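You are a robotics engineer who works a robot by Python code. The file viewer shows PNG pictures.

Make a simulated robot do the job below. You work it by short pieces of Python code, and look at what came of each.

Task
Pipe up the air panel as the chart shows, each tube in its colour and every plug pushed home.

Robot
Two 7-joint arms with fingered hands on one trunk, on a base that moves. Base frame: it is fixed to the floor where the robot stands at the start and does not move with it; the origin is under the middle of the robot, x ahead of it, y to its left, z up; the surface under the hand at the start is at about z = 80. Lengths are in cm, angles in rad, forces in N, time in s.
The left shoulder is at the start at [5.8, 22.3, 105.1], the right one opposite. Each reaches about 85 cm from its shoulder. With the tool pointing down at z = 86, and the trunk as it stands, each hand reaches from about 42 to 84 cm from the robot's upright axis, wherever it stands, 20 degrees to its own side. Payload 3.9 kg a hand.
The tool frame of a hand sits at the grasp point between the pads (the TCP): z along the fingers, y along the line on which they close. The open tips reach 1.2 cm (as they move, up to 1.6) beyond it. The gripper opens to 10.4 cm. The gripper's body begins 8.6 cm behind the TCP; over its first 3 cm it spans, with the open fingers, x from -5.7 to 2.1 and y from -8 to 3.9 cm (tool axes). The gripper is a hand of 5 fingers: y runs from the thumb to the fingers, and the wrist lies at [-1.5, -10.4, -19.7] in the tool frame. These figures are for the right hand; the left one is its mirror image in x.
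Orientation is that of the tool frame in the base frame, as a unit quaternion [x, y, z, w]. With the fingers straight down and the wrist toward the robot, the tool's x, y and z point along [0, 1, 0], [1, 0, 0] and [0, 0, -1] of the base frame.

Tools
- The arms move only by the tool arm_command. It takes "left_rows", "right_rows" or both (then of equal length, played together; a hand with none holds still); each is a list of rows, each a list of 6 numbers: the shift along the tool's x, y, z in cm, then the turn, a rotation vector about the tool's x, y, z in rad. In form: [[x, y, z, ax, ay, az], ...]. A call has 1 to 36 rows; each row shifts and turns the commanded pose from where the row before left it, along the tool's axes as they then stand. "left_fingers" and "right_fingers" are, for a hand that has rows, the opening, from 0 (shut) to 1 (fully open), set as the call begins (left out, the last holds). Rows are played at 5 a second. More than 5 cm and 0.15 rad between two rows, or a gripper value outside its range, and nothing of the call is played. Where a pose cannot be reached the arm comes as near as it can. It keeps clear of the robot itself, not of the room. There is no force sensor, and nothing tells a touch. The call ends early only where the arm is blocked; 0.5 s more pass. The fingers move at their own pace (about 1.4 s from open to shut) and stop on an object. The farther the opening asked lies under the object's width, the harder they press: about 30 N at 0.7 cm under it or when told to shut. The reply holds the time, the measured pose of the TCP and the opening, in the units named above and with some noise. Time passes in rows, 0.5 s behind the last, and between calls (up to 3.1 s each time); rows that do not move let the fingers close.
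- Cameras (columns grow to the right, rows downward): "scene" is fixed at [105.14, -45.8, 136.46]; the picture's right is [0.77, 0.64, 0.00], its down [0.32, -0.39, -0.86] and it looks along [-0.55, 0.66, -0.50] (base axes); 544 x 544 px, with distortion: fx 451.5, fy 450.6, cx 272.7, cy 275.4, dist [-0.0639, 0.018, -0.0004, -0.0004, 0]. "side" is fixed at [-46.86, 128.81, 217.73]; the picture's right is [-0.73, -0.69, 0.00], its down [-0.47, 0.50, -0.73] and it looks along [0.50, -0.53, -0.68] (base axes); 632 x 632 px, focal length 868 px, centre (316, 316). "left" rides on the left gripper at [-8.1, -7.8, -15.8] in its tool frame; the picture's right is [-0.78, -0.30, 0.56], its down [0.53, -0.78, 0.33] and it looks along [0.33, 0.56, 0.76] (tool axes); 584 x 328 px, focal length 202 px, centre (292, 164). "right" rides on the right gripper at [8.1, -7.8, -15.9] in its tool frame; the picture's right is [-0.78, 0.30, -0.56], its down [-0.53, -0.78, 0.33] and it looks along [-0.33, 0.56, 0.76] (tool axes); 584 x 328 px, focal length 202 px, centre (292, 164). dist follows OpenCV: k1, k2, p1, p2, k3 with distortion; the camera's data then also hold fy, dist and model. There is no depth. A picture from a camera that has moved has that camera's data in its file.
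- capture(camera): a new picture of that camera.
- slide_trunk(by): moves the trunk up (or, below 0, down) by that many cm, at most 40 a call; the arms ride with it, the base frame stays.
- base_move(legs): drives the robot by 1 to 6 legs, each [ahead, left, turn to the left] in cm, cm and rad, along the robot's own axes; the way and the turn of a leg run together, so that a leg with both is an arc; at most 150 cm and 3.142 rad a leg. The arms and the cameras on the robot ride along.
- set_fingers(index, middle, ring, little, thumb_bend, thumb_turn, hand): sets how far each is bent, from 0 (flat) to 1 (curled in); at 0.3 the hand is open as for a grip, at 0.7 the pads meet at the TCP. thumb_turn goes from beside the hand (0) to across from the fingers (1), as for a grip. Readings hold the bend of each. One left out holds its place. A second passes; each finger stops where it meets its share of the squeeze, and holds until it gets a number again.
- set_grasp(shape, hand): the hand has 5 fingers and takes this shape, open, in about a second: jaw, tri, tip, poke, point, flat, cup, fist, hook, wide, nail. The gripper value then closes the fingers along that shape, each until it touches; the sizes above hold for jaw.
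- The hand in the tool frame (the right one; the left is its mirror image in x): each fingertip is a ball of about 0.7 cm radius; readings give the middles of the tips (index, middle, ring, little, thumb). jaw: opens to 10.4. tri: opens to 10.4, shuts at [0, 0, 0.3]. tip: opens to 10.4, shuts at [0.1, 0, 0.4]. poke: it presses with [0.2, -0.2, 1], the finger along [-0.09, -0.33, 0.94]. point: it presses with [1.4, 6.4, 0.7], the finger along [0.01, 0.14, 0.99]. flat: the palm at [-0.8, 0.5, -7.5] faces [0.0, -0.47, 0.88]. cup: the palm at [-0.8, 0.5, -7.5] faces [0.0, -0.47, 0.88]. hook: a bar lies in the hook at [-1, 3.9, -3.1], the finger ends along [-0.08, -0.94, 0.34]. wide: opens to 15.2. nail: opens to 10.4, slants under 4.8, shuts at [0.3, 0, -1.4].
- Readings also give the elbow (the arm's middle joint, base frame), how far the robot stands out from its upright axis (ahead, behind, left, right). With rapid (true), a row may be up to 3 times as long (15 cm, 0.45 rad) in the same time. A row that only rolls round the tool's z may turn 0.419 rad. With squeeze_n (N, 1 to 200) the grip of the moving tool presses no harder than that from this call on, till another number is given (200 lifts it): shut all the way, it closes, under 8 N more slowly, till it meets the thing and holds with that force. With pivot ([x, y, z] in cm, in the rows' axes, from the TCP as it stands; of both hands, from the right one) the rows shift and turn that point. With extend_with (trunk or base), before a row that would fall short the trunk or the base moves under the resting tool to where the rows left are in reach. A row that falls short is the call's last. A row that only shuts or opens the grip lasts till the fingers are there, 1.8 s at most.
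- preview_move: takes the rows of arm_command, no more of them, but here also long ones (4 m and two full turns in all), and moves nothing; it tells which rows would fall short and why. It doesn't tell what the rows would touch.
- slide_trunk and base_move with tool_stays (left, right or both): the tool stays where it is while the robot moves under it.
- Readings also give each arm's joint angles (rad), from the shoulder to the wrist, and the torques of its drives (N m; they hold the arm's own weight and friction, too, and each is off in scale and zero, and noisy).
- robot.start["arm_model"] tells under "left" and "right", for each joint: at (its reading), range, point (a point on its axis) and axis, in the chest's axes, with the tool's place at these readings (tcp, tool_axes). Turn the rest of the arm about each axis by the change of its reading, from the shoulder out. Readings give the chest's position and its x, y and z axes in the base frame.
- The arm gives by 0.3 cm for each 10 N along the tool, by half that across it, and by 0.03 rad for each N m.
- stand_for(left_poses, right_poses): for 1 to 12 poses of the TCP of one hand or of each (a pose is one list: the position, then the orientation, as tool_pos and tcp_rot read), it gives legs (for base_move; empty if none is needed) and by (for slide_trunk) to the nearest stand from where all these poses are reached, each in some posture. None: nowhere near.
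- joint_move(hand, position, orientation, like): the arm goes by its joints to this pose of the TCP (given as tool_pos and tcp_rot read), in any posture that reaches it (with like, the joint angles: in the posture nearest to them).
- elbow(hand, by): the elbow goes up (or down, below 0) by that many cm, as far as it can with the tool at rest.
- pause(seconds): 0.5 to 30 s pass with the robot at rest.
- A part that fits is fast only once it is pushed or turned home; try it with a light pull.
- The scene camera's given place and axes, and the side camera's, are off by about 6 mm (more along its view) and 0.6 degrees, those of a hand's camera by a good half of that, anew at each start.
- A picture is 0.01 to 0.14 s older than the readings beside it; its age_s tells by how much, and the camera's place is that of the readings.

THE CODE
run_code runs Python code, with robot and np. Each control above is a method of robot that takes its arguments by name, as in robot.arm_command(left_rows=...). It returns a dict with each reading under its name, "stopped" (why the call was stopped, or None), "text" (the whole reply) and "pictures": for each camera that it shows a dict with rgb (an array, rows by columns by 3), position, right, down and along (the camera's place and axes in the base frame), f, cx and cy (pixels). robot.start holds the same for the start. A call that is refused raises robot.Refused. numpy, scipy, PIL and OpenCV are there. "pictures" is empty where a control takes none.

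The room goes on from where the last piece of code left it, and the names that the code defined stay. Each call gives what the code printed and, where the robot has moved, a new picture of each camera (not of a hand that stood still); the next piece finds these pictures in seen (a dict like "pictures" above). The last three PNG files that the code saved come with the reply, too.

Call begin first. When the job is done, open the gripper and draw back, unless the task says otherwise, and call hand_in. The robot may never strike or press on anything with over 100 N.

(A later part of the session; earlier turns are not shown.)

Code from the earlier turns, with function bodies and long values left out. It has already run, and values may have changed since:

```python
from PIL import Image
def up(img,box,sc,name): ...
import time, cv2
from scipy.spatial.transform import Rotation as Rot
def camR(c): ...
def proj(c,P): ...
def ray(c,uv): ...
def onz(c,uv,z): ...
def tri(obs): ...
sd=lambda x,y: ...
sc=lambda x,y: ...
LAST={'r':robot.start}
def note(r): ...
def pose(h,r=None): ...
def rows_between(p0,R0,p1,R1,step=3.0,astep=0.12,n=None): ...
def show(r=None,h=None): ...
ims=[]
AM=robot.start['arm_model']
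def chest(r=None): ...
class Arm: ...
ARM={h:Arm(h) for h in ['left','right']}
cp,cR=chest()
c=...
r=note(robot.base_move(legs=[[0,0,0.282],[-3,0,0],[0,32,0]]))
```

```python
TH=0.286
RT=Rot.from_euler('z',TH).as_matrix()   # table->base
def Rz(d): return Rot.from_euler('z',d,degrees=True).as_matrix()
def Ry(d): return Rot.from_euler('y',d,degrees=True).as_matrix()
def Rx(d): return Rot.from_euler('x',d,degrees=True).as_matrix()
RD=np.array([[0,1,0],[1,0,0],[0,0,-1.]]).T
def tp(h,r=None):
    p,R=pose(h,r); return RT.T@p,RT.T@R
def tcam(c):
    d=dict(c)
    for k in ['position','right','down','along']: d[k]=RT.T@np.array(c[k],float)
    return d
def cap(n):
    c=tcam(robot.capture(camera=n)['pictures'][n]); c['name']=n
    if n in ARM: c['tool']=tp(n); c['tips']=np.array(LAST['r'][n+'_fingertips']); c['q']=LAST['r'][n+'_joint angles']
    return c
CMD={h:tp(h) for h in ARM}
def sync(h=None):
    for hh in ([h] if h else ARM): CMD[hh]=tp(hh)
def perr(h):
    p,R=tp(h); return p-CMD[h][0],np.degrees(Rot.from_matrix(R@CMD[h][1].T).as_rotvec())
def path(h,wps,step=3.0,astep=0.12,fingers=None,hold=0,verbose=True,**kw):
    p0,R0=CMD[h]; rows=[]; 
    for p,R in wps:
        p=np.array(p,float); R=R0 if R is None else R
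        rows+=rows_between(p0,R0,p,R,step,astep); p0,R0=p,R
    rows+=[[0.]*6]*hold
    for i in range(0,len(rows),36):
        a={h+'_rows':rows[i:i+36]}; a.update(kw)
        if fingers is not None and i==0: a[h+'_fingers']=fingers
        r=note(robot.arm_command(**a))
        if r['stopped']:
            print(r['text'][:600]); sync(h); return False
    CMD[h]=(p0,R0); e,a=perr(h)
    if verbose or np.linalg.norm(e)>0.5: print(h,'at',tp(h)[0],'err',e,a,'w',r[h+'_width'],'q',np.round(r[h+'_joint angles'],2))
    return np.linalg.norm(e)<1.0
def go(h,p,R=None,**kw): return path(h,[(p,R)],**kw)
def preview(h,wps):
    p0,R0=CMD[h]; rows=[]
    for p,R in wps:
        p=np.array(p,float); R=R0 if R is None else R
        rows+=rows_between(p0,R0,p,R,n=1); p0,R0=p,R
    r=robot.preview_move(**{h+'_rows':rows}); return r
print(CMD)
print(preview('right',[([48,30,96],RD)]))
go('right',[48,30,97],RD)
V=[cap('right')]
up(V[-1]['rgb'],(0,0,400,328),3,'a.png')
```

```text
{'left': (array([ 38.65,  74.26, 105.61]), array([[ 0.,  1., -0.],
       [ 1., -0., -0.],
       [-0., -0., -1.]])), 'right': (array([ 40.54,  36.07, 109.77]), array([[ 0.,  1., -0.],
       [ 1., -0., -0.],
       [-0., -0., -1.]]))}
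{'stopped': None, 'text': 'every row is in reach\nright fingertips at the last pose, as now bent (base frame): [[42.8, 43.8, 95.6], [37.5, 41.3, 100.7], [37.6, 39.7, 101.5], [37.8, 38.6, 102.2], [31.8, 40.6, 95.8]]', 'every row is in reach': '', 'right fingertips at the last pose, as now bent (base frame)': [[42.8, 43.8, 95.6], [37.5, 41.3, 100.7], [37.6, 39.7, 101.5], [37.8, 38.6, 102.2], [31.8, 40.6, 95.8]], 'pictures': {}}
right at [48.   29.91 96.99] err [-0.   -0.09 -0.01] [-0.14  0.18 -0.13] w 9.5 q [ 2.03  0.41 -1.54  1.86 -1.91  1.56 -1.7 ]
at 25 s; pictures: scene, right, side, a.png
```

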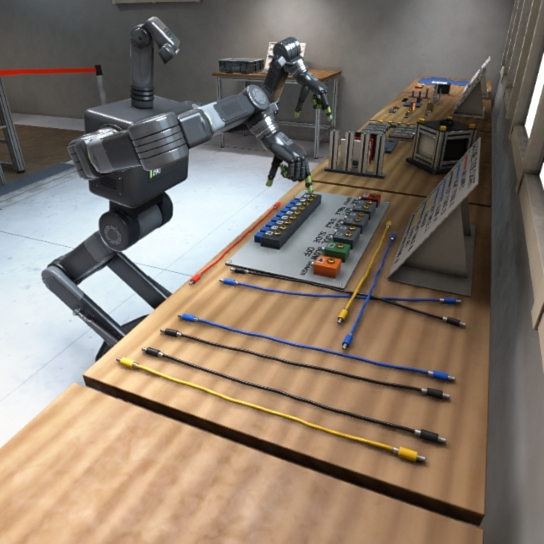

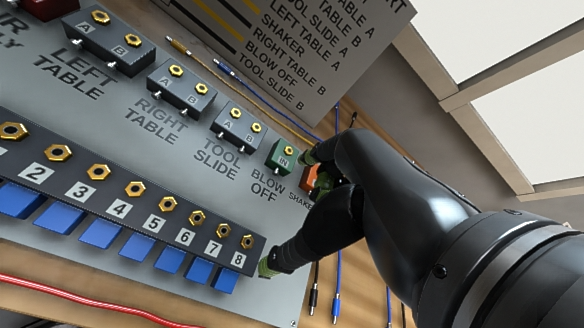

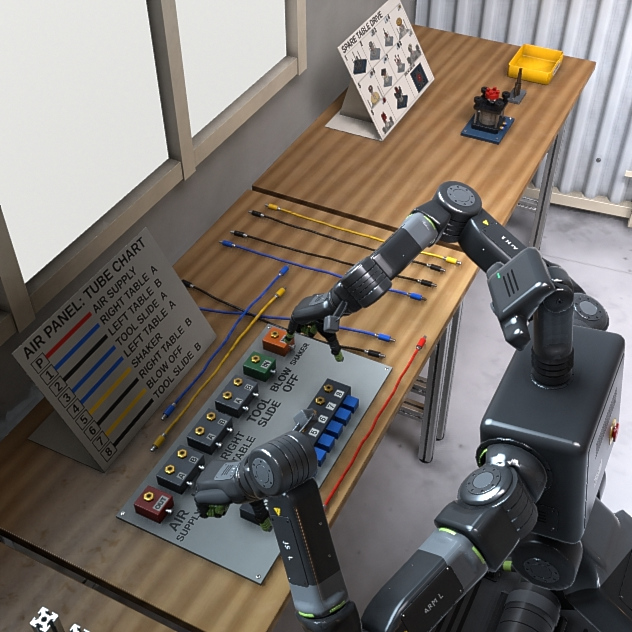

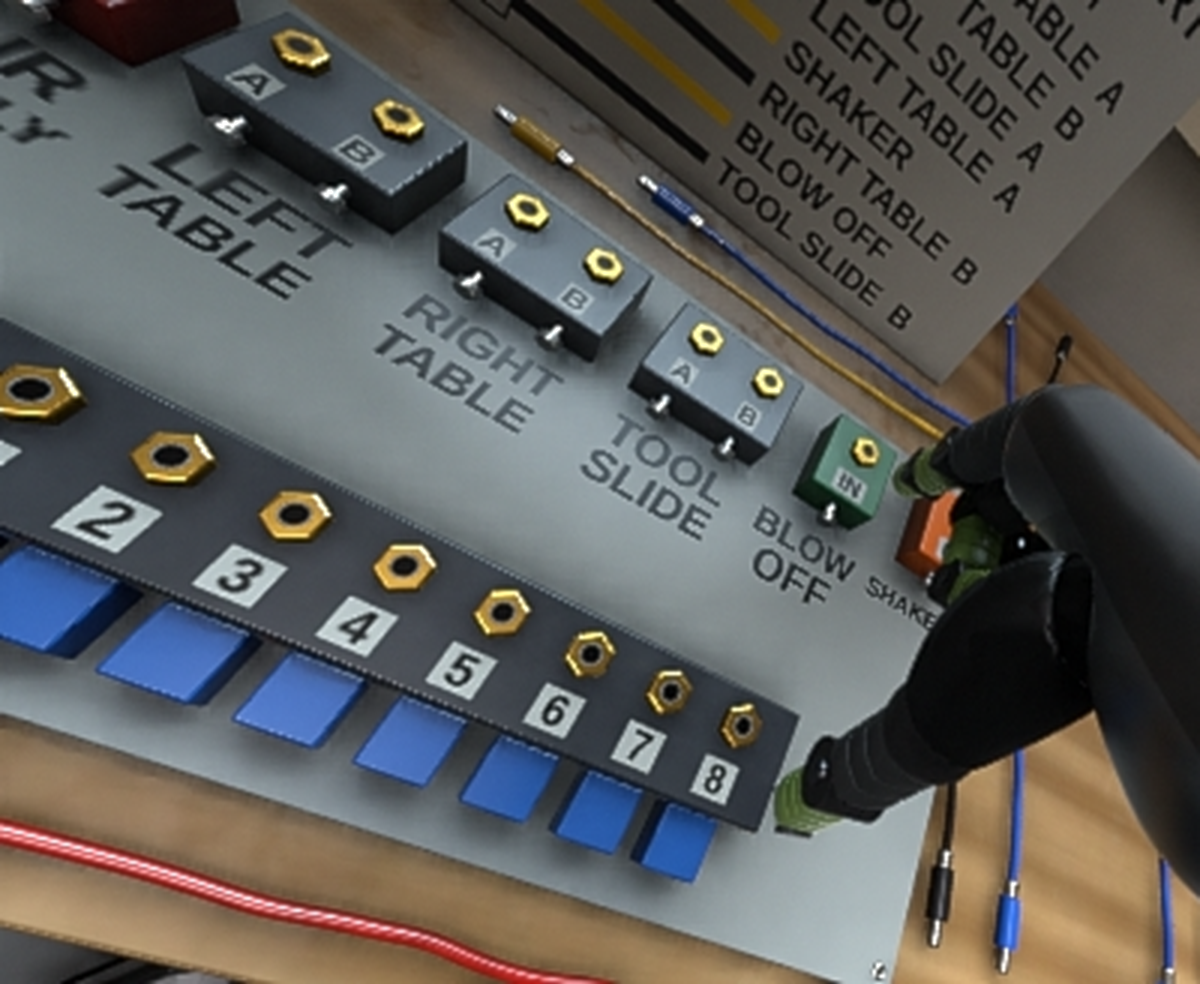

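```python
UP=np.array([0,0,1.])
def Rins(h,psi,a=45):
    f=np.array([np.cos(np.radians(psi)),np.sin(np.radians(psi)),0]); a=np.radians(a)
    z=np.sin(a)*f-np.cos(a)*UP; x=np.cos(a)*f+np.sin(a)*UP
    if h=='left': x=-x
    return np.c_[x,np.cross(z,x),z]
def Rpick(h,psi,a=45):   # psi: direction the plug tip points; a: angle between plug axis and tool z
    return Rins(h,psi+180,a-90)
def tchest(r=None):
    cp,cR=chest(r); return RT.T@cp,RT.T@cR
def ik_all(h,p,R,ch=None,n=25,seed=0):
    cp,cR=ch or tchest(); A=ARM[h]; rng=np.random.default_rng(seed); out=[]
    for i in range(n):
        q0=np.array(LAST['r'][h+'_joint angles']) if i==0 else rng.uniform(A.rng[:,0],A.rng[:,1])
        q,ok=A.ik(cR.T@(np.array(p)-cp),cR.T@R,q0)
        if ok:
            pts=A.fk(q,True)[2]@cR.T+cp
            out.append((np.minimum(q-A.rng[:,0],A.rng[:,1]-q).min(),q,pts[3]))
    return sorted(out,key=lambda x:-x[0])
print(tchest())
for name,p,R in [('dev f90',[62,59,86.5],Rins('right',90)),('dev f90',[62,20,86.5],Rins('right',90)),('man f0',[44.5,50,86.5],Rins('right',0)),('man f0',[44.5,27,86.5],Rins('right',0)),
    ('pick -V',[55,0,81],Rpick('right',-90)),('pick -V',[40,0,81],Rpick('right',-90)),('pick -U',[40,0,81],Rpick('right',180)),('pick +U',[88,0,81],Rpick('right',0)),('pick +V',[36,55,81],Rpick('right',90))]:
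    o=ik_all('right',p,R); print(name,p,len(o))
    for m,q,e in o[:4]: print('   ',round(m,2),q,e)
```

```text
(array([ -0.95,  32.27, 105.82]), array([[ 0.99,  0.  ,  0.17],
       [-0.  ,  1.  ,  0.  ],
       [-0.17, -0.  ,  0.99]]))
dev f90 [62, 59, 86.5] 12
    0.16 [ 1.57 -0.24 -1.46  0.77 -2.15  0.63 -1.68] [ 33.71  19.51 100.21]
    0.15 [ 1.54 -0.25 -1.39  0.77 -2.2   0.66 -1.71] [33.53 19.63 99.39]
    0.14 [ 1.75 -0.26 -1.88  0.77 -1.81  0.45 -1.53] [ 33.96  19.99 105.13]
    0.14 [ 1.48 -0.26 -1.25  0.77  0.84 -0.71  1.37] [33.08 20.03 97.89]
dev f90 [62, 20, 86.5] 17
    1.04 [ 1.4   0.77 -1.23  1.47  1.45 -0.68  0.87] [ 26.39 -11.78  97.6 ]
    1.04 [ 1.19  0.68 -0.87  1.48  1.29 -0.88  0.81] [25.97 -9.7  92.48]
    0.74 [ 1.54  0.79 -1.45  1.48 -1.58  0.57 -2.26] [ 26.7 -12.3 100.7]
    0.67 [ 1.18  0.68 -0.87  1.48 -1.85  0.88 -2.33] [25.96 -9.64 92.37]
man f0 [44.5, 50, 86.5] 0
man f0 [44.5, 27, 86.5] 5
    0.25 [ 2.18 -0.08 -2.14  1.94 -1.74  1.76  0.61] [ 32.6   13.94 118.28]
    0.14 [ 2.09 -0.03 -2.07  1.94  1.33 -1.87 -2.55] [ 33.77  12.29 115.74]
    0.08 [ 2.04 -0.   -2.03  1.94 -1.85  1.92  0.57] [ 34.28  11.48 114.29]
    0.07 [ 2.03  0.   -2.02  1.94 -1.86  1.94  0.57] [ 34.4   11.27 113.89]
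pick -V [55, 0, 81] 7
    0.43 [ 0.69  0.06 -0.15  1.78 -0.58 -1.58 -0.35] [20.8   8.13 77.83]
    0.38 [ 1.87  0.7  -2.05  1.78 -2.48  1.52 -2.14] [ 28.78 -10.14 107.8 ]
    0.11 [ 0.69 -0.29  0.16  1.78  2.31  1.34  2.5 ] [20.22 18.77 78.92]
    0.07 [ 1.39  0.76 -1.4   1.78 -2.79  1.71 -2.49] [ 26.49 -11.43  96.98]
pick -V [40, 0, 81] 10
    0.18 [ 1.92  0.88 -2.16  2.34 -2.54  1.81 -1.88] [ 24.8  -14.43 108.26]
    0.12 [ 0.31 -0.28  0.02  2.34  2.35  1.5   2.39] [ 9.21 18.88 74.36]
    0.07 [ 0.31 -0.33  0.04  2.34  2.34  1.47  2.35] [ 9.2  20.27 74.8 ]
    0.05 [ 2.21  0.68 -2.51  2.34  0.73 -1.63  1.5 ] [ 26.84  -9.99 115.7 ]
pick -U [40, 0, 81] 3
    0.08 [ 2.06  0.43 -2.48  1.39  1.95 -1.88  1.96] [ 31.97  -2.81 113.48]
    0.06 [ 2.07  0.41 -2.51  1.39 -1.17  1.86 -1.19] [ 32.02  -2.45 113.82]
    0.05 [ 2.01  0.48 -2.36  1.39 -1.27  1.96 -1.15] [ 31.69  -4.35 111.83]
pick +U [88, 0, 81] 0
pick +V [36, 55, 81] 9
    0.32 [ 1.52 -0.08 -1.56  1.15 -0.84  1.2   0.73] [34.52 14.32 98.22]
    0.31 [ 1.61 -0.09 -1.69  1.15 -0.66  1.13  0.66] [ 34.96  14.46 100.79]
    0.31 [ 1.66 -0.09 -1.77  1.15 -0.56  1.1   0.61] [ 35.09  14.68 102.24]
    0.31 [ 1.4  -0.1  -1.37  1.15 -1.05  1.3   0.81] [33.53 14.7  94.86]
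at 25 s; pictures: none, as the robot has not moved
```

```python
def safe_go(h,p,R,**kw):
    t=preview(h,[(p,R)])['text']
    if not t.startswith('every row'):
        print('skip',p,t[:300]); return False
    return go(h,p,R,**kw)
go('left',[36,82,106],RD,fingers=0.3)
for p,R in [([56,42,95],RD),([56,42,95],Rins('right',90,30)),([60,25,94],Rins('right',90,45)),([46,25,94],Rins('right',90,45)),([46,35,95],Rins('right',60,40)),([54,25,95],Rins('right',40,40)),([52,14,95],Rins('right',20,35)),([55,30,95],Rins('right',115,15)),([54,16,95],Rins('right',90,-15)),([48,10,96],RD)]:
    if safe_go('right',p,R,fingers=0.3,hold=1): V.append(cap('right'))
def montage(ims,nc,name,sc=1):
    ims=[cv2.resize(i,None,fx=sc,fy=sc,interpolation=cv2.INTER_CUBIC) if sc!=1 else i for i in ims]
    H=max(i.shape[0] for i in ims);W=max(i.shape[1] for i in ims); nr=(len(ims)+nc-1)//nc
    M=np.zeros((nr*H,nc*W,3),np.uint8)
    for k,i in enumerate(ims): M[k//nc*H:k//nc*H+i.shape[0],k%nc*W:k%nc*W+i.shape[1]]=i
    Image.fromarray(M).save(name)
montage([v['rgb'] for v in V],3,'a.png')
```

```text
left at [ 35.77  81.77 105.94] err [-0.23 -0.23 -0.06] [-0.23  0.11 -0.22] w 4.24 q [ 1.08  1.77 -0.34  1.82  1.74 -1.47  0.18]
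right at [56.02 41.76 95.08] err [ 0.02 -0.24  0.08] [-0.14  0.18 -0.13] w 2.83 q [ 1.98 -0.01 -1.59  1.26 -1.95  1.43 -1.84]
right at [55.92 42.04 95.06] err [-0.08  0.04  0.06] [ 0.14  0.02 -0.21] w 3.04 q [ 1.8   0.28 -1.46  1.55 -2.06  1.09 -1.58]
right at [60.31 25.02 93.97] err [ 0.31  0.02 -0.03] [ 0.08 -0.2  -0.01] w 3.04 q [ 1.61  0.74 -1.33  1.59 -1.76  0.75 -2.  ]
right at [45.93 24.86 93.81] err [-0.07 -0.14 -0.19] [-0.1  -0.14 -0.09] w 3.04 q [ 1.58  1.01 -1.32  2.19 -2.04  0.83 -1.55]
right at [46.04 35.01 94.86] err [ 0.04  0.01 -0.14] [ 0.05  0.13 -0.08] w 3.04 q [ 1.71  0.41 -1.39  2.17 -2.41  1.67 -0.74]
right at [53.97 25.08 94.99] err [-0.03  0.08 -0.01] [ 0.12 -0.16 -0.09] w 3.04 q [ 1.71  0.55 -1.4   2.02 -2.45  1.72 -0.69]
right at [52.23 14.13 94.84] err [ 0.23  0.13 -0.16] [ 0.33 -0.03  0.12] w 3.04 q [ 1.98  0.7  -1.68  2.07 -2.2   1.8  -0.43]
right at [55.09 30.07 94.87] err [ 0.09  0.07 -0.13] [ 0.27  0.09 -0.02] w 3.04 q [ 1.93  0.55 -1.59  1.58 -1.6   0.99 -2.4 ]
right at [53.88 15.88 95.08] err [-0.12 -0.12  0.08] [0.18 0.27 0.14] w 3.04 q [ 2.18  0.59 -1.85  1.78 -1.91  1.42 -2.02]
right at [48.03  9.9  96.1 ] err [ 0.03 -0.1   0.1 ] [ 0.23 -0.11 -0.13] w 3.04 q [ 2.2   1.   -1.77  2.05 -1.83  1.3  -2.04]
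at 46 s; pictures: scene, right, left, side, a.png
```

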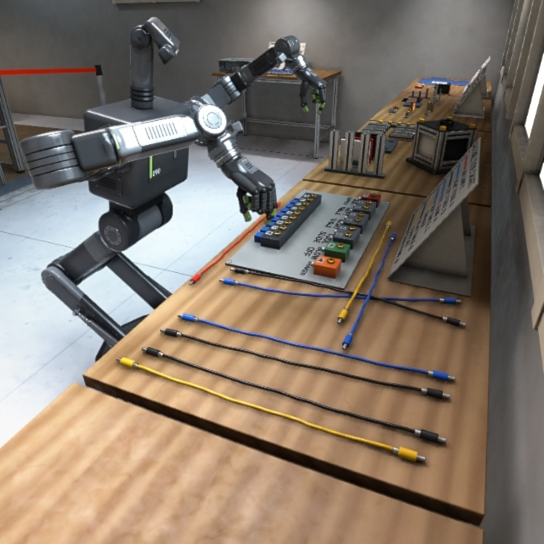

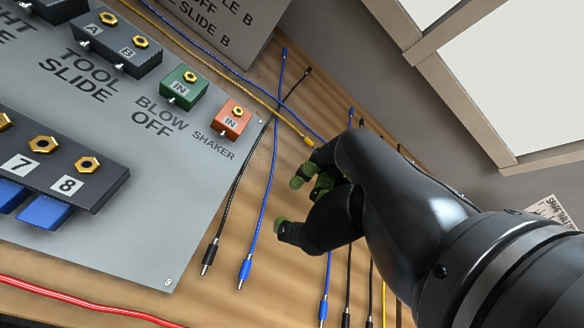

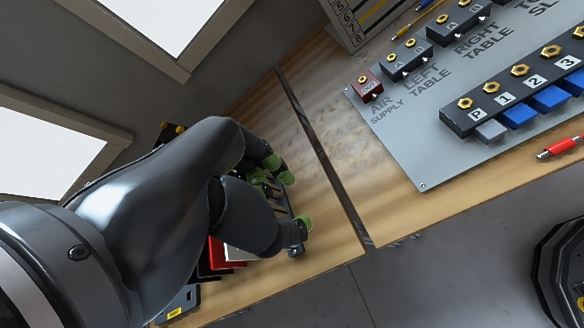

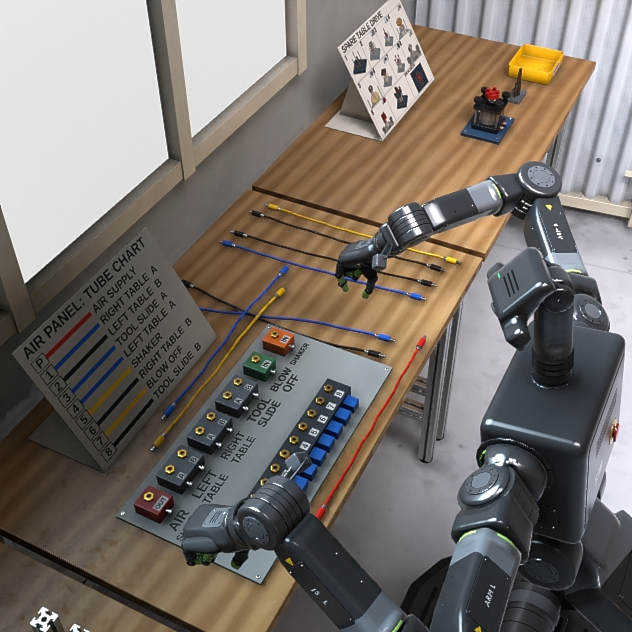

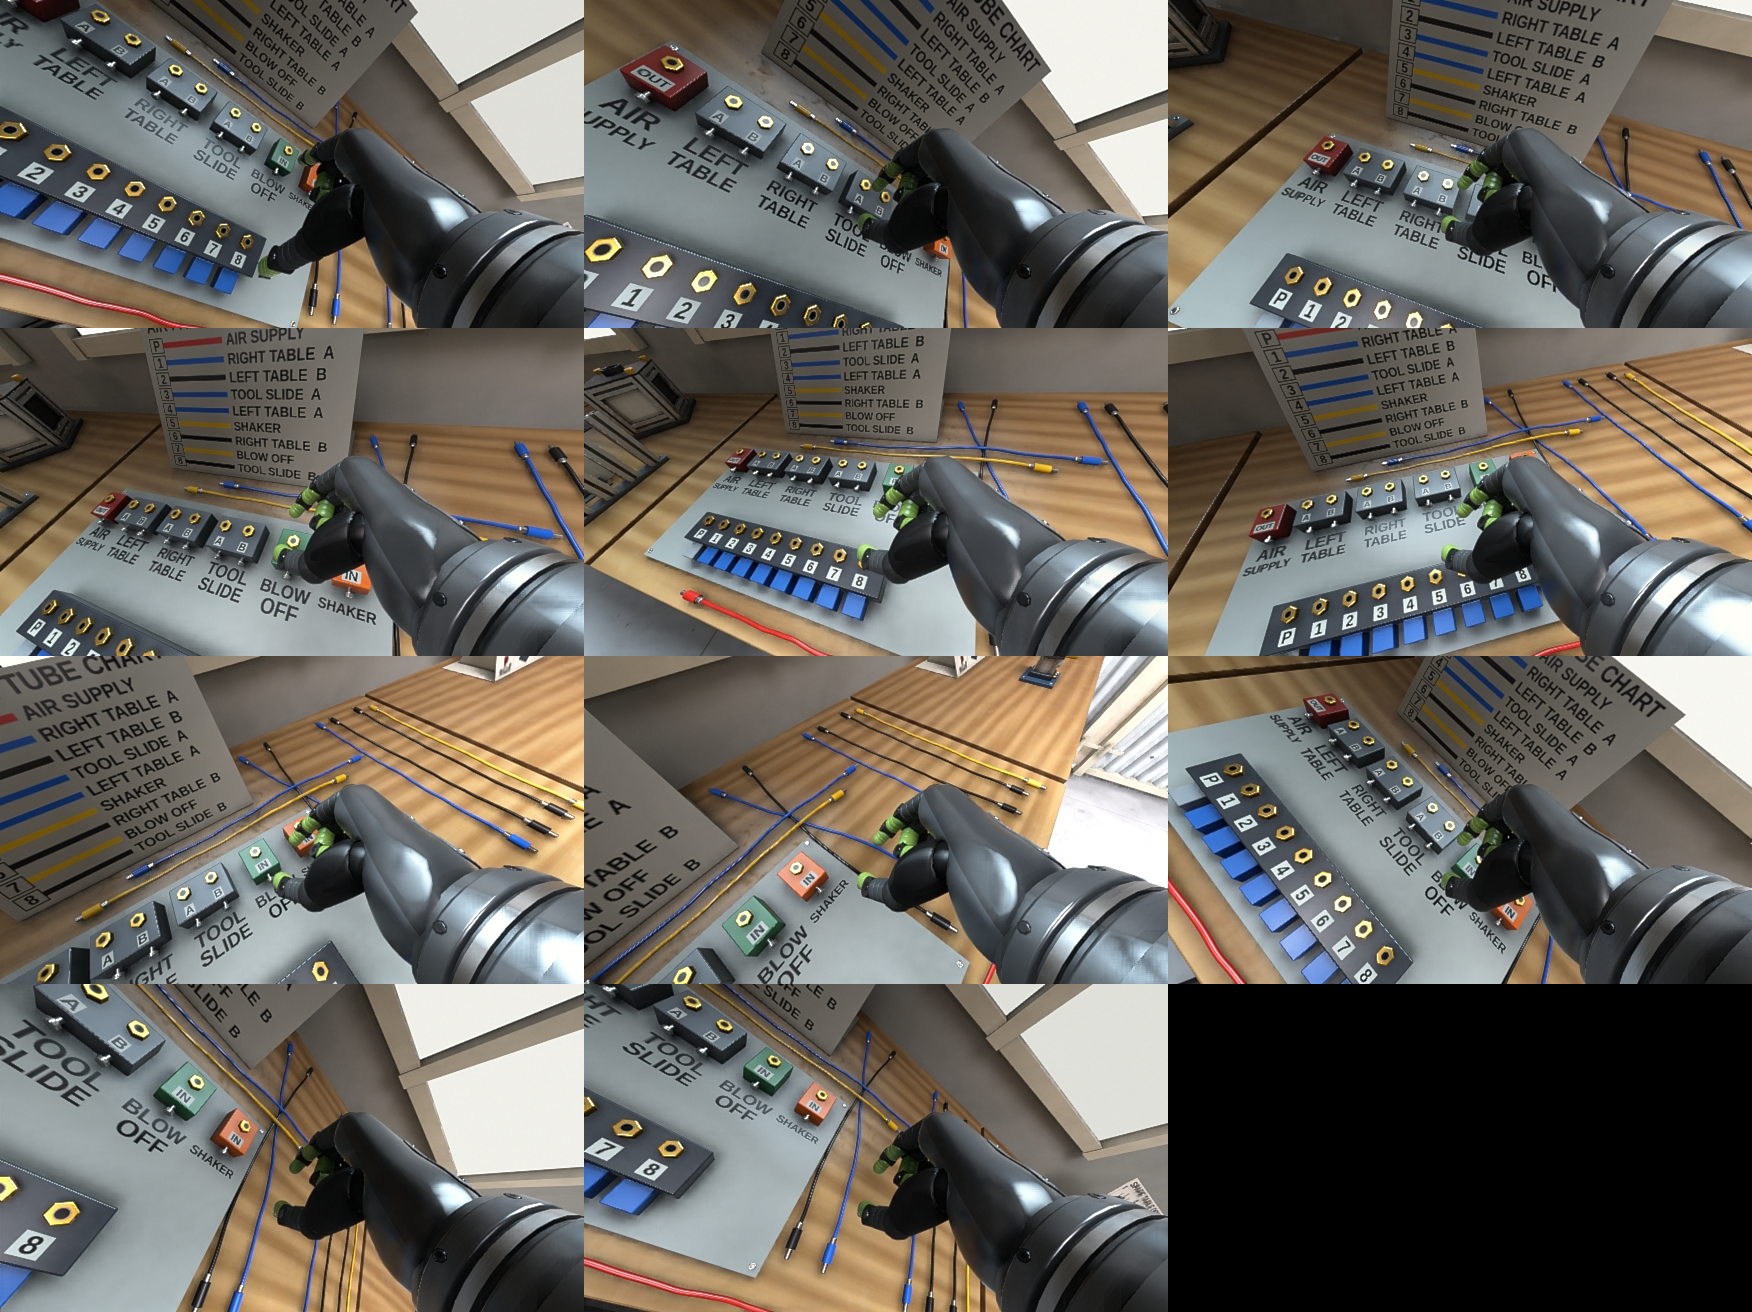

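```python
go('right',[46,0,100],RD)
go('left',[45,70,104],RD)
for p,R in [([48,62,96],RD),([57,58,95],RD),([56,45,95],RD),([56,45,95],Rins('left',-90,30)),([60,55,94],Rins('left',-90,45)),([46,55,94],Rins('left',-90,45)),([46,45,95],Rins('left',-60,40)),([54,50,95],Rins('left',-30,40)),([50,58,95],Rins('left',-10,40)),([55,50,95],Rins('left',-115,15)),([54,62,96],Rins('left',-90,-15))]:
    if safe_go('left',p,R,hold=1): V.append(cap('left'))
montage([v['rgb'] for v in V if v['name']=='left'],3,'a.png')
```

```text
right at [ 46.14   0.14 100.15] err [0.14 0.14 0.15] [ 0.16 -0.02 -0.13] w 3.04 q [ 2.26  1.24 -1.7   1.99 -1.7   1.36 -2.37]
left at [ 44.87  69.72 104.22] err [-0.13 -0.28  0.22] [-0.07  0.09 -0.22] w 3.25 q [ 1.41  1.14 -0.48  1.88  1.28 -1.83  0.5 ]
left at [47.71 61.77 96.09] err [-0.29 -0.23  0.09] [ 0.02  0.16 -0.22] w 3.25 q [ 1.29  1.01 -0.62  2.02  1.1  -1.72  0.71]
left at [56.74 57.71 95.35] err [-0.26 -0.29  0.35] [-0.05  0.25 -0.22] w 3.25 q [ 1.4   0.75 -0.75  1.7   0.92 -1.67  0.62]
left at [56.07 44.85 95.28] err [ 0.07 -0.15  0.28] [ 0.02  0.16 -0.22] w 3.25 q [ 1.48  0.48 -0.87  1.71  0.81 -1.79  0.86]
left at [55.94 44.73 95.24] err [-0.06 -0.27  0.24] [-0.02 -0.31  0.03] w 3.25 q [ 1.22  0.61 -0.58  1.78  1.02 -1.47  0.94]
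left at [60.   54.86 94.34] err [ 0.   -0.14  0.34] [ 0.25 -0.06 -0.1 ] w 3.25 q [ 1.09  0.71 -0.36  1.49  1.32 -1.29  0.61]
left at [45.77 54.67 94.28] err [-0.23 -0.33  0.28] [ 0.25 -0.06 -0.1 ] w 3.25 q [ 0.66  0.99 -0.09  2.06  1.43 -1.24  0.87]
left at [45.67 44.79 95.09] err [-0.33 -0.21  0.09] [ 0.31 -0.14  0.13] w 3.25 q [ 1.04  0.67 -0.58  2.38  0.64 -1.79  1.76]
left at [53.83 49.68 94.96] err [-0.17 -0.32 -0.04] [ 0.16 -0.12 -0.01] w 3.25 q [ 1.17  0.55 -0.72  2.12  0.3  -2.    1.98]
left at [49.8  57.81 95.01] err [-0.2  -0.19  0.01] [0.08 0.18 0.21] w 3.25 q [ 1.72  0.89 -1.39  2.21  0.76 -2.01  2.69]
left at [54.96 49.86 95.1 ] err [-0.04 -0.14  0.1 ] [ 0.09 -0.22 -0.2 ] w 3.25 q [ 1.81  0.9  -1.38  1.63  1.64 -1.12  0.39]
left at [53.91 61.89 96.15] err [-0.09 -0.11  0.15] [ 0.2   0.04 -0.05] w 3.25 q [ 1.97  0.96 -1.53  1.82  1.12 -1.5   0.76]
at 71 s; pictures: scene, right, left, side, a.png
```

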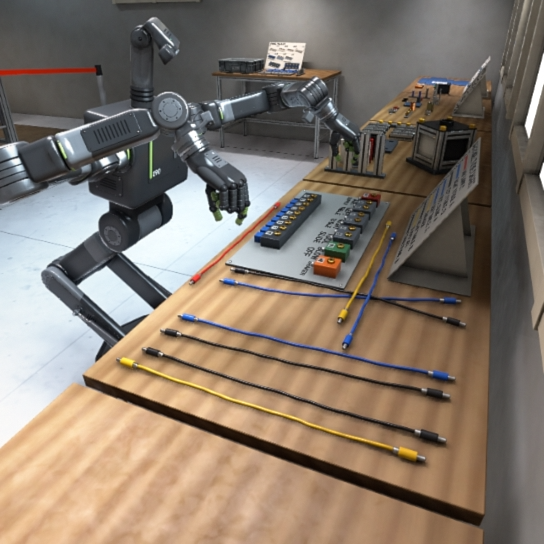

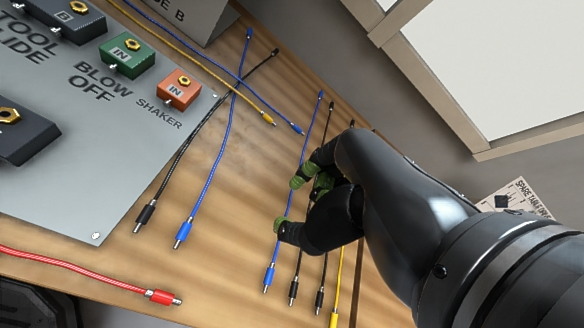

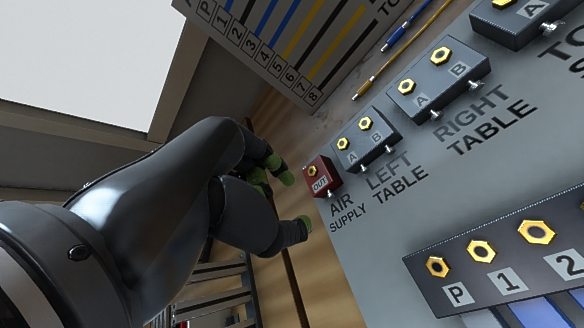

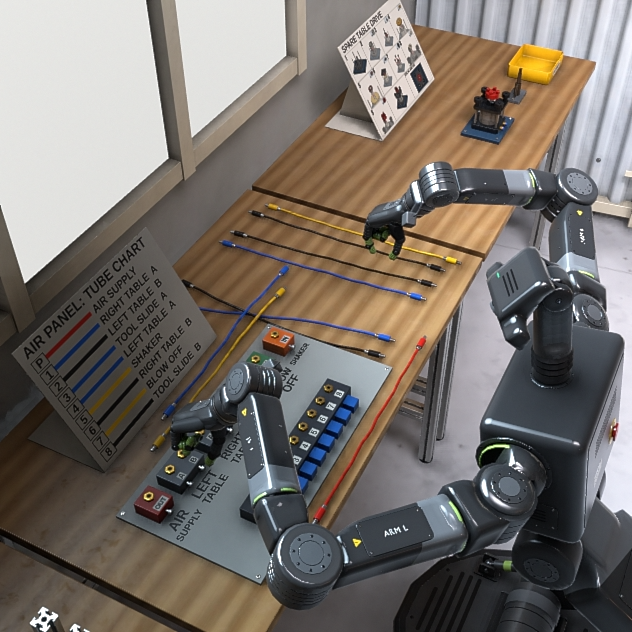

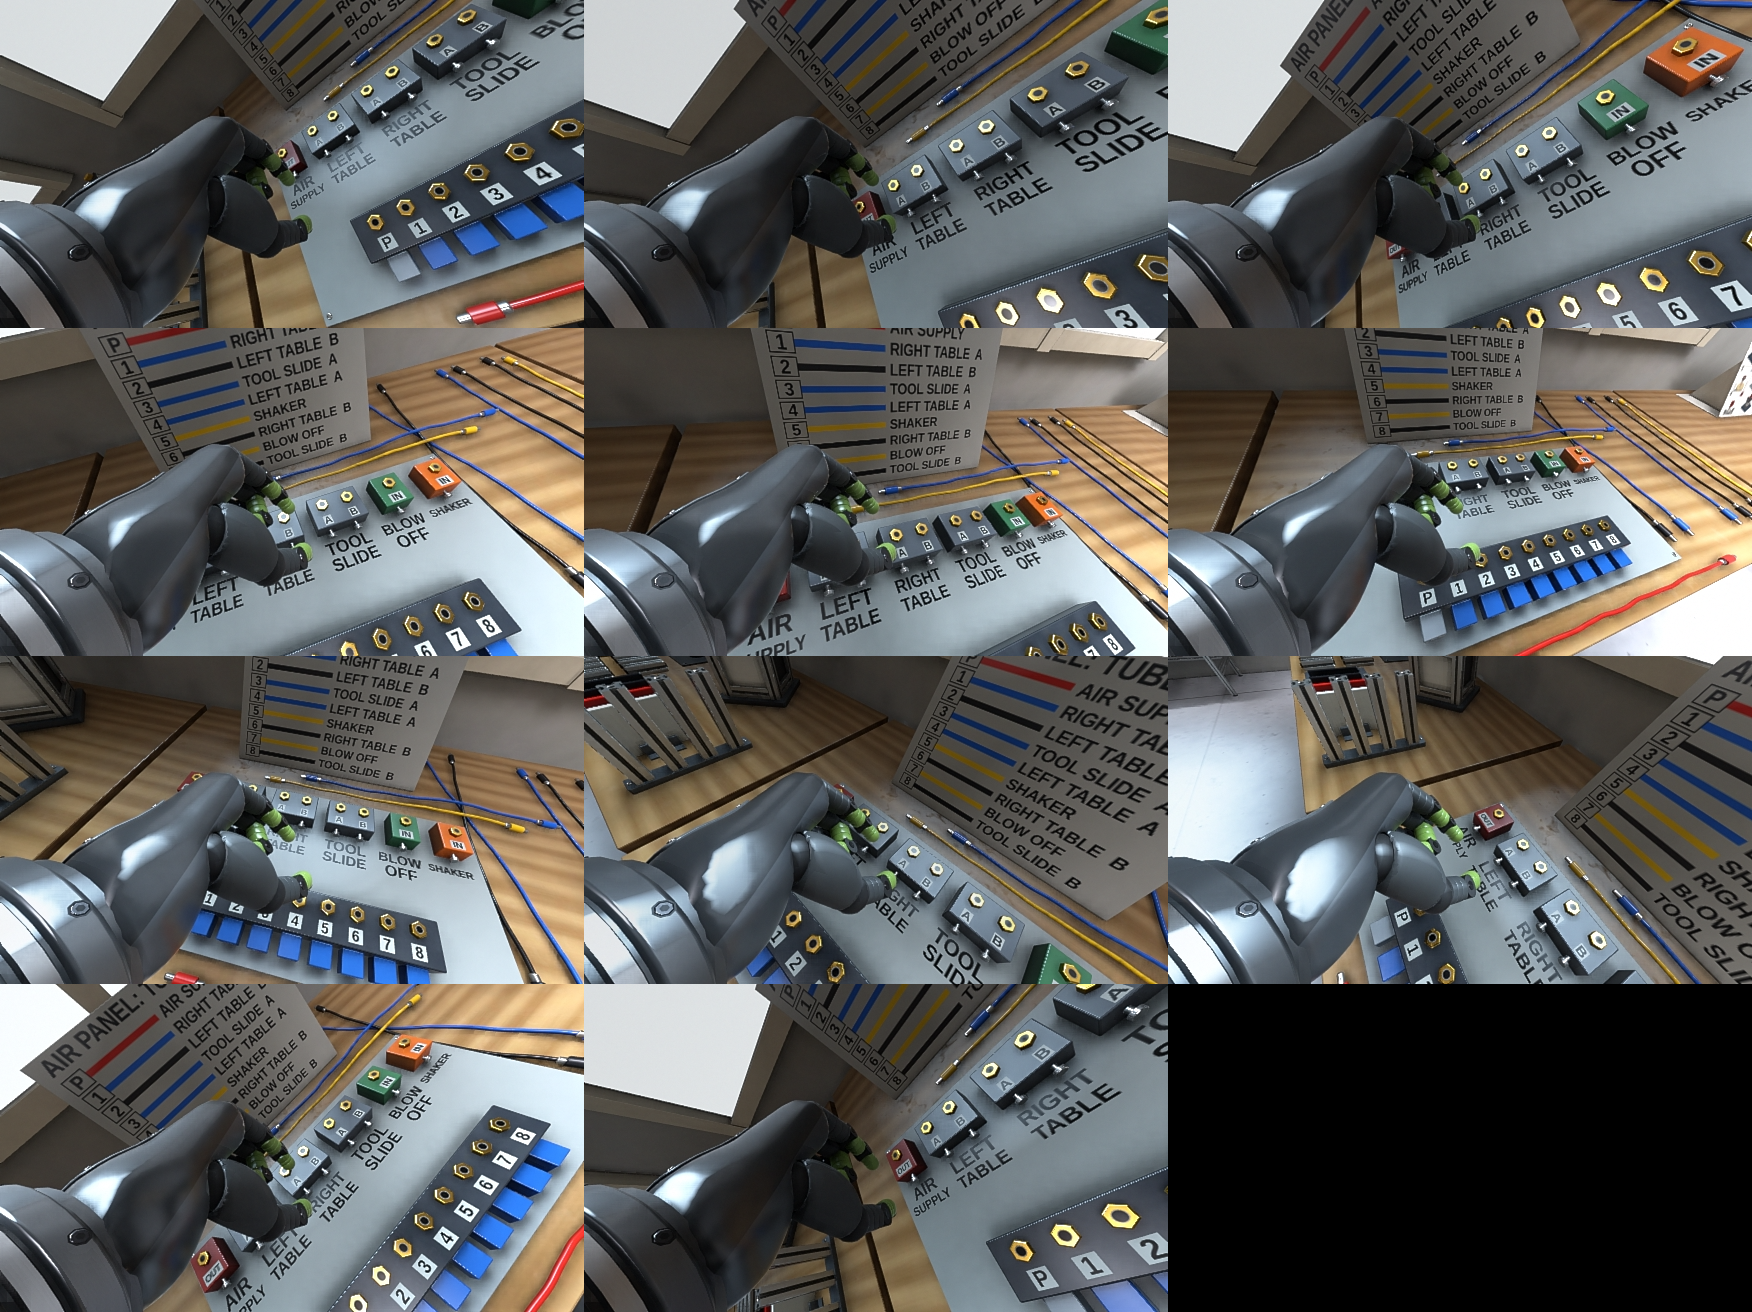

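```python
from scipy import ndimage as ndi
from scipy.optimize import least_squares
import pickle
px0=dict(LA=(301,51),LB=(399,118),RA=(527,211),RB=(604,264),TA=(706,338),TB=(768,382),BL=(866,450))
px0.update({'1':(30,392),'2':(172,456),'3':(295,514),'4':(405,566),'5':(501,612),'6':(590,654),'7':(668,692),'8':(741,725)})
S={k:onz(V[0],(u/3,v/3),84.6) for k,(u,v) in px0.items()}
S['P']=2*S['1']-S['2']; S['SU']=S['LA']+(S['LA']-S['LB'])*6.9/4.2; S['SH']=S['BL']+(S['BL']-S['TB'])*8.4/6.9
def rect(c,p,half=2.0,res=0.04):
    g=np.arange(-half,half+res/2,res); X,Y=np.meshgrid(g,g,indexing='ij')
    uv=proj(c,np.c_[p[0]+X.ravel(),p[1]+Y.ravel(),np.full(X.size,p[2])])-0.5
    im=cv2.remap(c['rgb'].astype(np.float32),uv[:,0].reshape(X.shape).astype(np.float32),uv[:,1].reshape(X.shape).astype(np.float32),cv2.INTER_CUBIC,borderValue=0)
    return im,g
def det_socket(c,p,search=1.0):
    q=(p-c['position'])@camR(c)
    if q[2]<5: return None
    uv=proj(c,p)[0]
    if not(10<uv[0]<c['rgb'].shape[1]-10 and 10<uv[1]<c['rgb'].shape[0]-10): return None
    im,g=rect(c,p,half=search+1.2); res=g[1]-g[0]
    B=(np.minimum(im[...,0],im[...,1]*1.25)-im[...,2])/(im.sum(-1)/3+40)
    t=np.arange(-25,26)*res; r=np.hypot(*np.meshgrid(t,t))
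    ring=((r>0.52)&(r<0.76)).astype(np.float32); ins=(r<0.42).astype(np.float32)
    K=ring/ring.sum()-ins/ins.sum()
    C=cv2.filter2D(np.clip(B,0,0.6),-1,K); X,Y=np.meshgrid(g,g,indexing='ij'); C[np.hypot(X,Y)>search]=-1
    i,j=np.unravel_index(C.argmax(),C.shape); cx,cy=g[i],g[j]
    ang=np.arange(24)*np.pi/12; rr=np.arange(0.1,0.8,0.02)
    for it in range(2):
        pts=[]
        for a in ang:
            pr=ndi.map_coordinates(B,[(cx+rr*np.cos(a)-g[0])/res,(cy+rr*np.sin(a)-g[0])/res],order=1)
            hi=pr[rr>0.45].max(); lo=pr[rr<0.3].mean()
            if hi-lo<0.12: continue
            th=(hi+lo)/2; k=np.argmax(pr>th)
            if k==0: continue
            r0=rr[k-1]+0.02*(th-pr[k-1])/(pr[k]-pr[k-1]); pts.append((cx+r0*np.cos(a),cy+r0*np.sin(a)))
        if len(pts)<22: return None
        pts=np.array(pts); sol=np.linalg.lstsq(np.c_[2*pts,np.ones(len(pts))],(pts**2).sum(1),rcond=None)[0]
        cx,cy=sol[:2]; rad=np.hypot(pts[:,0]-cx,pts[:,1]-cy)
    if rad.std()>0.07 or not 0.36<rad.mean()<0.62: return None
    return proj(c,p+[cx,cy,0])[0],rad.mean(),C.max(),rad.std()
HE={h:np.zeros(7) for h in ['left','right','scene','side']}
def fix(c,he=None):
    he=HE[c['name']] if he is None else he
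    R=camR(c); d=dict(c); d['position']=c['position']+R@he[:3]; R=R@Rot.from_rotvec(he[3:6]).as_matrix()
    d['right'],d['down'],d['along']=R.T; d['f']=c['f']*(1+he[6]); d['fixed']=True
    return d
names=list(S)
def collect(V,search):
    obs=[]
    for i,c in enumerate(V):
        cf=fix(c)
        for k in names:
            o=det_socket(cf,S[k],search)
            if o: obs.append((i,k,o[0],o[1]))
    return obs
def bundle(V,obs,sp=0.05,sr=0.001):
    n=len(V); by=[[o for o in obs if o[0]==i] for i in range(n)]
    def res(x):
        he={'left':x[:7],'right':x[7:14]}; P=x[14:68].reshape(-1,3); D=x[68:].reshape(n,6); out=[]
        for i in range(n):
            if not by[i]: continue
            c=fix(V[i],he[V[i]['name']]+np.r_[D[i],0])
            out.append(((proj(c,P[[names.index(o[1]) for o in by[i]]])-np.array([o[2] for o in by[i]]))/0.3).ravel())
        out+= [(D/np.r_[[sp]*3,[sr]*3]).ravel(),x[:14]/np.tile([.4,.4,.4,.008,.008,.008,.001],2)]
        return np.concatenate(out)
    x0=np.r_[HE['left'],HE['right'],np.ravel([S[k] for k in names]),np.zeros(6*n)]
    so=least_squares(res,x0,loss='soft_l1',x_scale='jac',max_nfev=25); x=so.x
    HE['left']=x[:7];HE['right']=x[7:14]
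    for k,p in zip(names,x[14:68].reshape(-1,3)): S[k]=p
    print(len(obs),'rms px',np.sqrt(np.mean(so.fun[:2*len(obs)]**2))*0.3,'med',np.median(np.abs(so.fun[:2*len(obs)]))*0.3)
    return x[68:].reshape(n,6)
for se in [1.4,0.8,0.5]:
    obs=collect(V,se); D=bundle(V,obs)
with np.printoptions(precision=4): print(HE)
print(np.c_[D[:,:3],np.degrees(D[:,3:])])
for k in names: print(k,S[k],sum(o[1]==k for o in obs))
print(np.mean([o[3] for o in obs]))
```

```text
89 rms px 0.669082407074454 med 0.19753212712200252
84 rms px 0.3417622008705239 med 0.12765470941309331
89 rms px 0.20401661317097808 med 0.07355553628622147
{'left': array([ 0.2524,  0.3259,  0.8934,  0.0011, -0.0059,  0.0091,  0.0001]), 'right': array([-0.0878, -0.1497, -0.4072, -0.004 , -0.0018, -0.0014, -0.0001]), 'scene': array([0., 0., 0., 0., 0., 0., 0.]), 'side': array([0., 0., 0., 0., 0., 0., 0.])}
[[ 0.07  0.02  0.07 -0.01  0.04  0.  ]
 [-0.01  0.1   0.04 -0.03  0.02  0.  ]
 [-0.02  0.04 -0.05 -0.03 -0.02 -0.01]
 [-0.01 -0.01 -0.02  0.   -0.02 -0.01]
 [ 0.   -0.03  0.    0.02 -0.    0.  ]
 [ 0.05 -0.02  0.01  0.01  0.01 -0.03]
 [ 0.02 -0.03  0.    0.02  0.02  0.  ]
 [-0.   -0.   -0.    0.    0.    0.  ]
 [-0.01 -0.06 -0.01  0.01  0.    0.18]
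 [-0.1  -0.03 -0.02  0.01 -0.04  0.  ]
 [-0.01  0.13 -0.01 -0.02 -0.01 -0.03]
 [-0.03 -0.02  0.01 -0.   -0.03 -0.03]
 [ 0.05  0.03  0.03 -0.    0.01  0.04]
 [-0.07 -0.04 -0.    0.16 -0.01  0.03]
 [ 0.02 -0.04 -0.02  0.02  0.02 -0.02]
 [-0.02  0.01  0.   -0.01 -0.01  0.01]
 [ 0.    0.01 -0.02 -0.01  0.01  0.01]
 [ 0.01 -0.01  0.01 -0.   -0.02 -0.01]
 [-0.   -0.05  0.04  0.03  0.01  0.02]
 [ 0.04  0.    0.    0.    0.02 -0.01]
 [-0.07  0.07 -0.   -0.11 -0.14 -0.05]
 [ 0.04  0.03 -0.08 -0.02  0.03  0.  ]]
LA [  67.3  -161.51  124.32] 0
LB [64.94 56.64 79.87] 1
RA [121.37 213.83 199.75] 0
RB [61.52 45.55 86.4 ] 1
TA [62.86 38.77 84.26] 2
TB [62.79 34.62 84.35] 3
BL [62.8  27.24 84.36] 4
1 [45.13 54.44 84.7 ] 9
2 [45.13 50.62 84.7 ] 8
3 [45.14 46.84 84.69] 10
4 [45.15 43.03 84.54] 6
5 [45.16 39.22 84.52] 9
6 [45.18 35.42 84.55] 7
7 [45.18 31.62 84.52] 8
8 [45.2  27.83 84.49] 9
P [45.12 58.24 84.67] 6
SU [62.71 66.75 84.65] 1
SH [63.   18.48 84.27] 5
0.45751978280569877
at 71 s; pictures: none, as the robot has not moved
```

```python
for k,v in dict(SU=66.6,LA=59.8,LB=55.6,RA=49.3,RB=45.1,TA=38.8,TB=34.6,BL=27.3,SH=18.5).items(): S[k]=np.array([62.8,v,84.5])
ims=[]
for c in V[:11]:
    for k in ['SU','LA','LB','RA','RB','TA','TB','BL','SH','P','2','4','6','8']:
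        ims.append(np.clip(rect(fix(c),S[k])[0],0,255).astype(np.uint8))
montage(ims,14,'a.png')
```

```text
at 71 s; pictures: a.png
```

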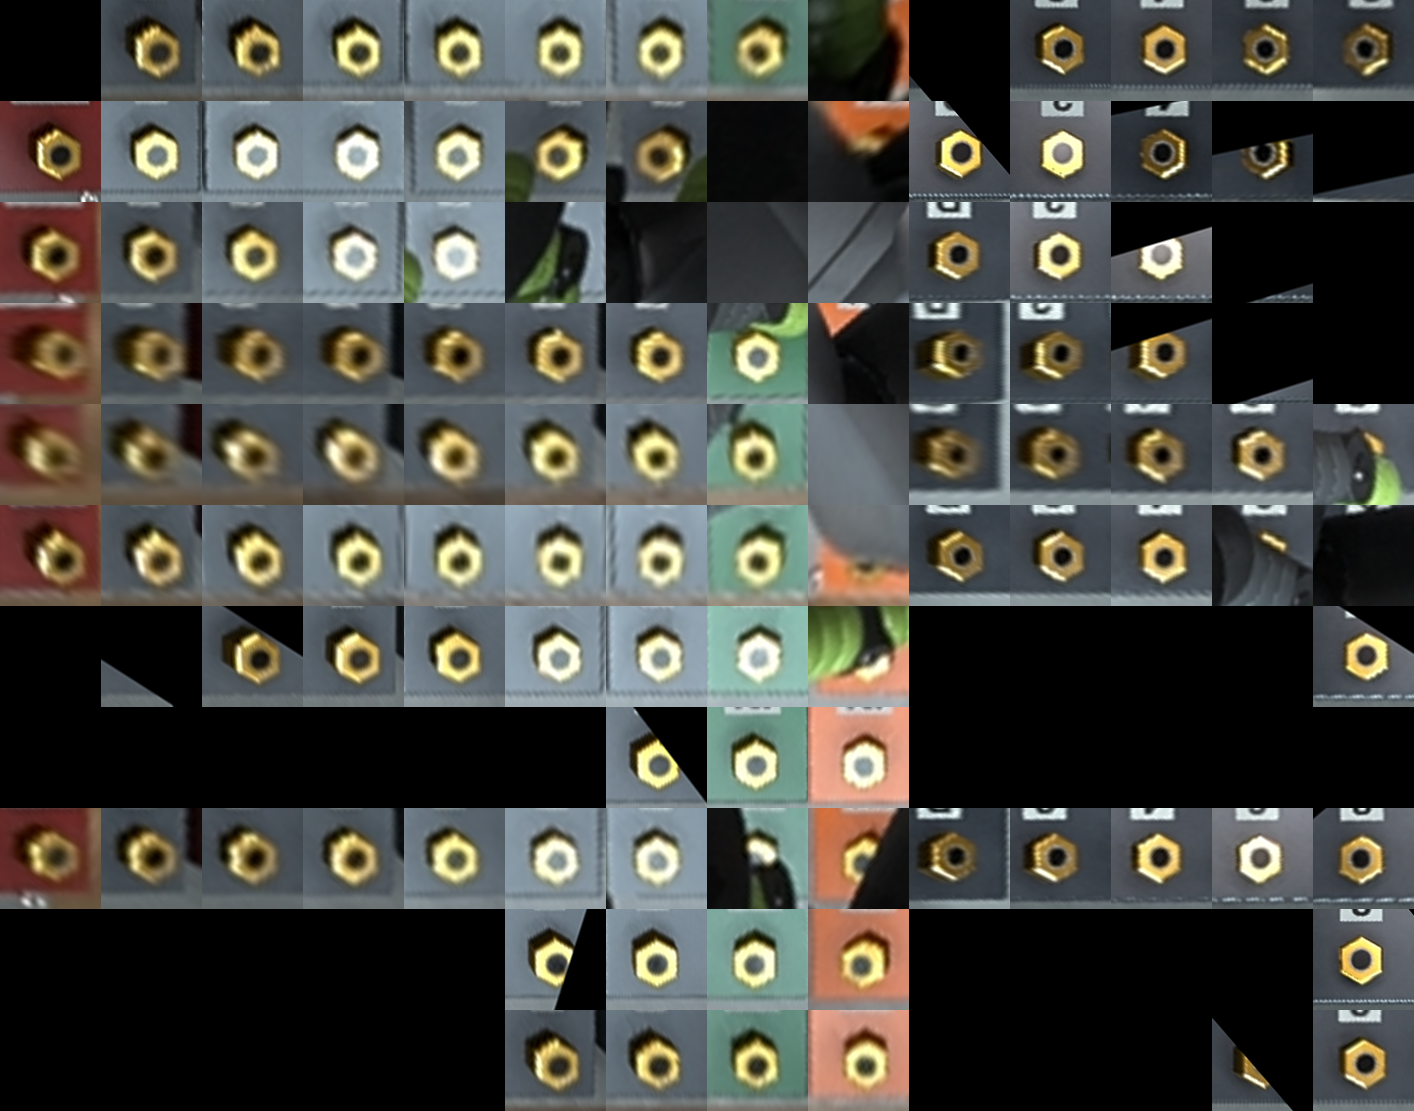

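```python
def det_socket(c,p,search=1.0):
    q=(p-c['position'])@camR(c)
    if q[2]<5: return None
    uv=proj(c,p+np.array([[1,0,0],[-1,0,0],[0,1,0],[0,-1,0]]))
    if uv.min()<2 or uv[:,0].max()>c['rgb'].shape[1]-2 or uv[:,1].max()>c['rgb'].shape[0]-2: return None
    im,g=rect(c,p,half=search+1.2); res=g[1]-g[0]
    L=(im[...,0]+im[...,1])/2
    t=np.arange(-25,26)*res; r=np.hypot(*np.meshgrid(t,t))
    ring=((r>0.5)&(r<0.72)).astype(np.float32); ins=(r<0.38).astype(np.float32)
    C=cv2.filter2D(L,-1,ring/ring.sum()-ins/ins.sum()); X,Y=np.meshgrid(g,g,indexing='ij'); C[np.hypot(X,Y)>search]=-1
    i,j=np.unravel_index(C.argmax(),C.shape); cx,cy=g[i],g[j]
    if C.max()<25: return None
    ang=np.arange(24)*np.pi/12; rr=np.arange(0.0,0.7,0.02)
    for it in range(3):
        pr=np.array([ndi.map_coordinates(L,[(cx+rr*np.cos(a)-g[0])/res,(cy+rr*np.sin(a)-g[0])/res],order=1) for a in ang])
        hi=pr[:,rr>0.45].max(1); lo=pr[:,rr<0.2].mean()
        if hi.min()-lo<18: return None
        th=lo+0.55*(np.percentile(hi,15)-lo); k=np.argmax(pr>th,1); ok=k>0
        if ok.sum()<22: return None
        I=np.arange(24); r0=(rr[k-1]+0.02*(th-pr[I,k-1])/(pr[I,k]-pr[I,k-1]+1e-6))[ok]
        pts=np.c_[cx+r0*np.cos(ang[ok]),cy+r0*np.sin(ang[ok])]
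        sol=np.linalg.lstsq(np.c_[2*pts,np.ones(len(pts))],(pts**2).sum(1),rcond=None)[0]
        cx,cy=sol[:2]; rad=np.hypot(pts[:,0]-cx,pts[:,1]-cy)
    if rad.std()>0.05 or not 0.25<rad.mean()<0.55: return None
    m=(np.hypot(X-cx,Y-cy)>0.55)&(np.hypot(X-cx,Y-cy)<0.75); col=im[m].mean(0)
    if col[0]<col[1]-3 or col[0]<col[2]+10: return None
    return proj(c,p+[cx,cy,0])[0],rad.mean(),C.max(),rad.std()
for se in [0.9,0.5]:
    obs=collect(V,se); D=bundle(V,obs)
with np.printoptions(precision=4): print(HE)
print(np.c_[D[:,:3],np.degrees(D[:,3:])])
for k in names: print(k,S[k],sum(o[1]==k for o in obs))
print(np.mean([o[3] for o in obs]))
```

```text
216 rms px 0.06557141273120792 med 0.040547416859979535
216 rms px 0.06568502561274207 med 0.04086226266353776
{'left': array([0.0956, 0.3151, 0.9306, 0.0002, 0.0003, 0.0026, 0.0001]), 'right': array([-0.0578, -0.1282, -0.4127, -0.0038, -0.0002, -0.0027, -0.0001]), 'scene': array([0., 0., 0., 0., 0., 0., 0.]), 'side': array([0., 0., 0., 0., 0., 0., 0.])}
[[ 0.07  0.01  0.11  0.01  0.03 -0.03]
 [ 0.01  0.08  0.03 -0.05  0.03 -0.  ]
 [-0.02  0.03 -0.07 -0.02 -0.03 -0.01]
 [ 0.   -0.01 -0.01 -0.    0.01  0.02]
 [-0.04 -0.02 -0.01  0.03 -0.06 -0.01]
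 [ 0.05 -0.01  0.02 -0.    0.05  0.01]
 [ 0.02 -0.14  0.01  0.05 -0.01 -0.04]
 [ 0.01  0.02 -0.   -0.02  0.01 -0.01]
 [-0.04 -0.02 -0.   -0.01  0.01  0.19]
 [-0.08 -0.04 -0.01 -0.   -0.03  0.03]
 [ 0.01  0.04 -0.05  0.01 -0.01 -0.02]
 [-0.    0.01  0.03 -0.02 -0.    0.01]
 [ 0.02  0.01  0.02  0.03  0.03  0.07]
 [-0.02 -0.03  0.06  0.03 -0.02  0.01]
 [ 0.02 -0.05 -0.01  0.02  0.01 -0.03]
 [-0.07  0.02  0.02 -0.   -0.05  0.02]
 [ 0.    0.02 -0.01 -0.02  0.01  0.02]
 [ 0.01 -0.   -0.02 -0.   -0.01 -0.01]
 [ 0.   -0.07 -0.01  0.02  0.01  0.01]
 [ 0.04 -0.02 -0.1   0.01  0.03 -0.02]
 [-0.05  0.1   0.11 -0.04 -0.06 -0.04]
 [ 0.02  0.04 -0.1  -0.03  0.03 -0.01]]
LA [62.83 59.81 84.63] 11
LB [62.84 55.6  84.63] 13
RA [62.85 49.3  84.64] 16
RB [62.87 45.1  84.63] 18
TA [62.89 38.8  84.64] 16
TB [62.9  34.6  84.63] 18
BL [62.92 27.2  84.62] 15
1 [45.14 54.35 84.65] 10
2 [45.16 50.54 84.65] 12
3 [45.17 46.74 84.66] 12
4 [45.18 42.94 84.66] 9
5 [45.19 39.14 84.67] 9
6 [45.2  35.34 84.66] 8
7 [45.21 31.55 84.68] 10
8 [45.22 27.76 84.67] 10
P [45.13 58.16 84.64] 8
SU [62.81 66.72 84.62] 12
SH [62.94 18.71 84.65] 9
0.3911506130050659
at 71 s; pictures: none, as the robot has not moved
```

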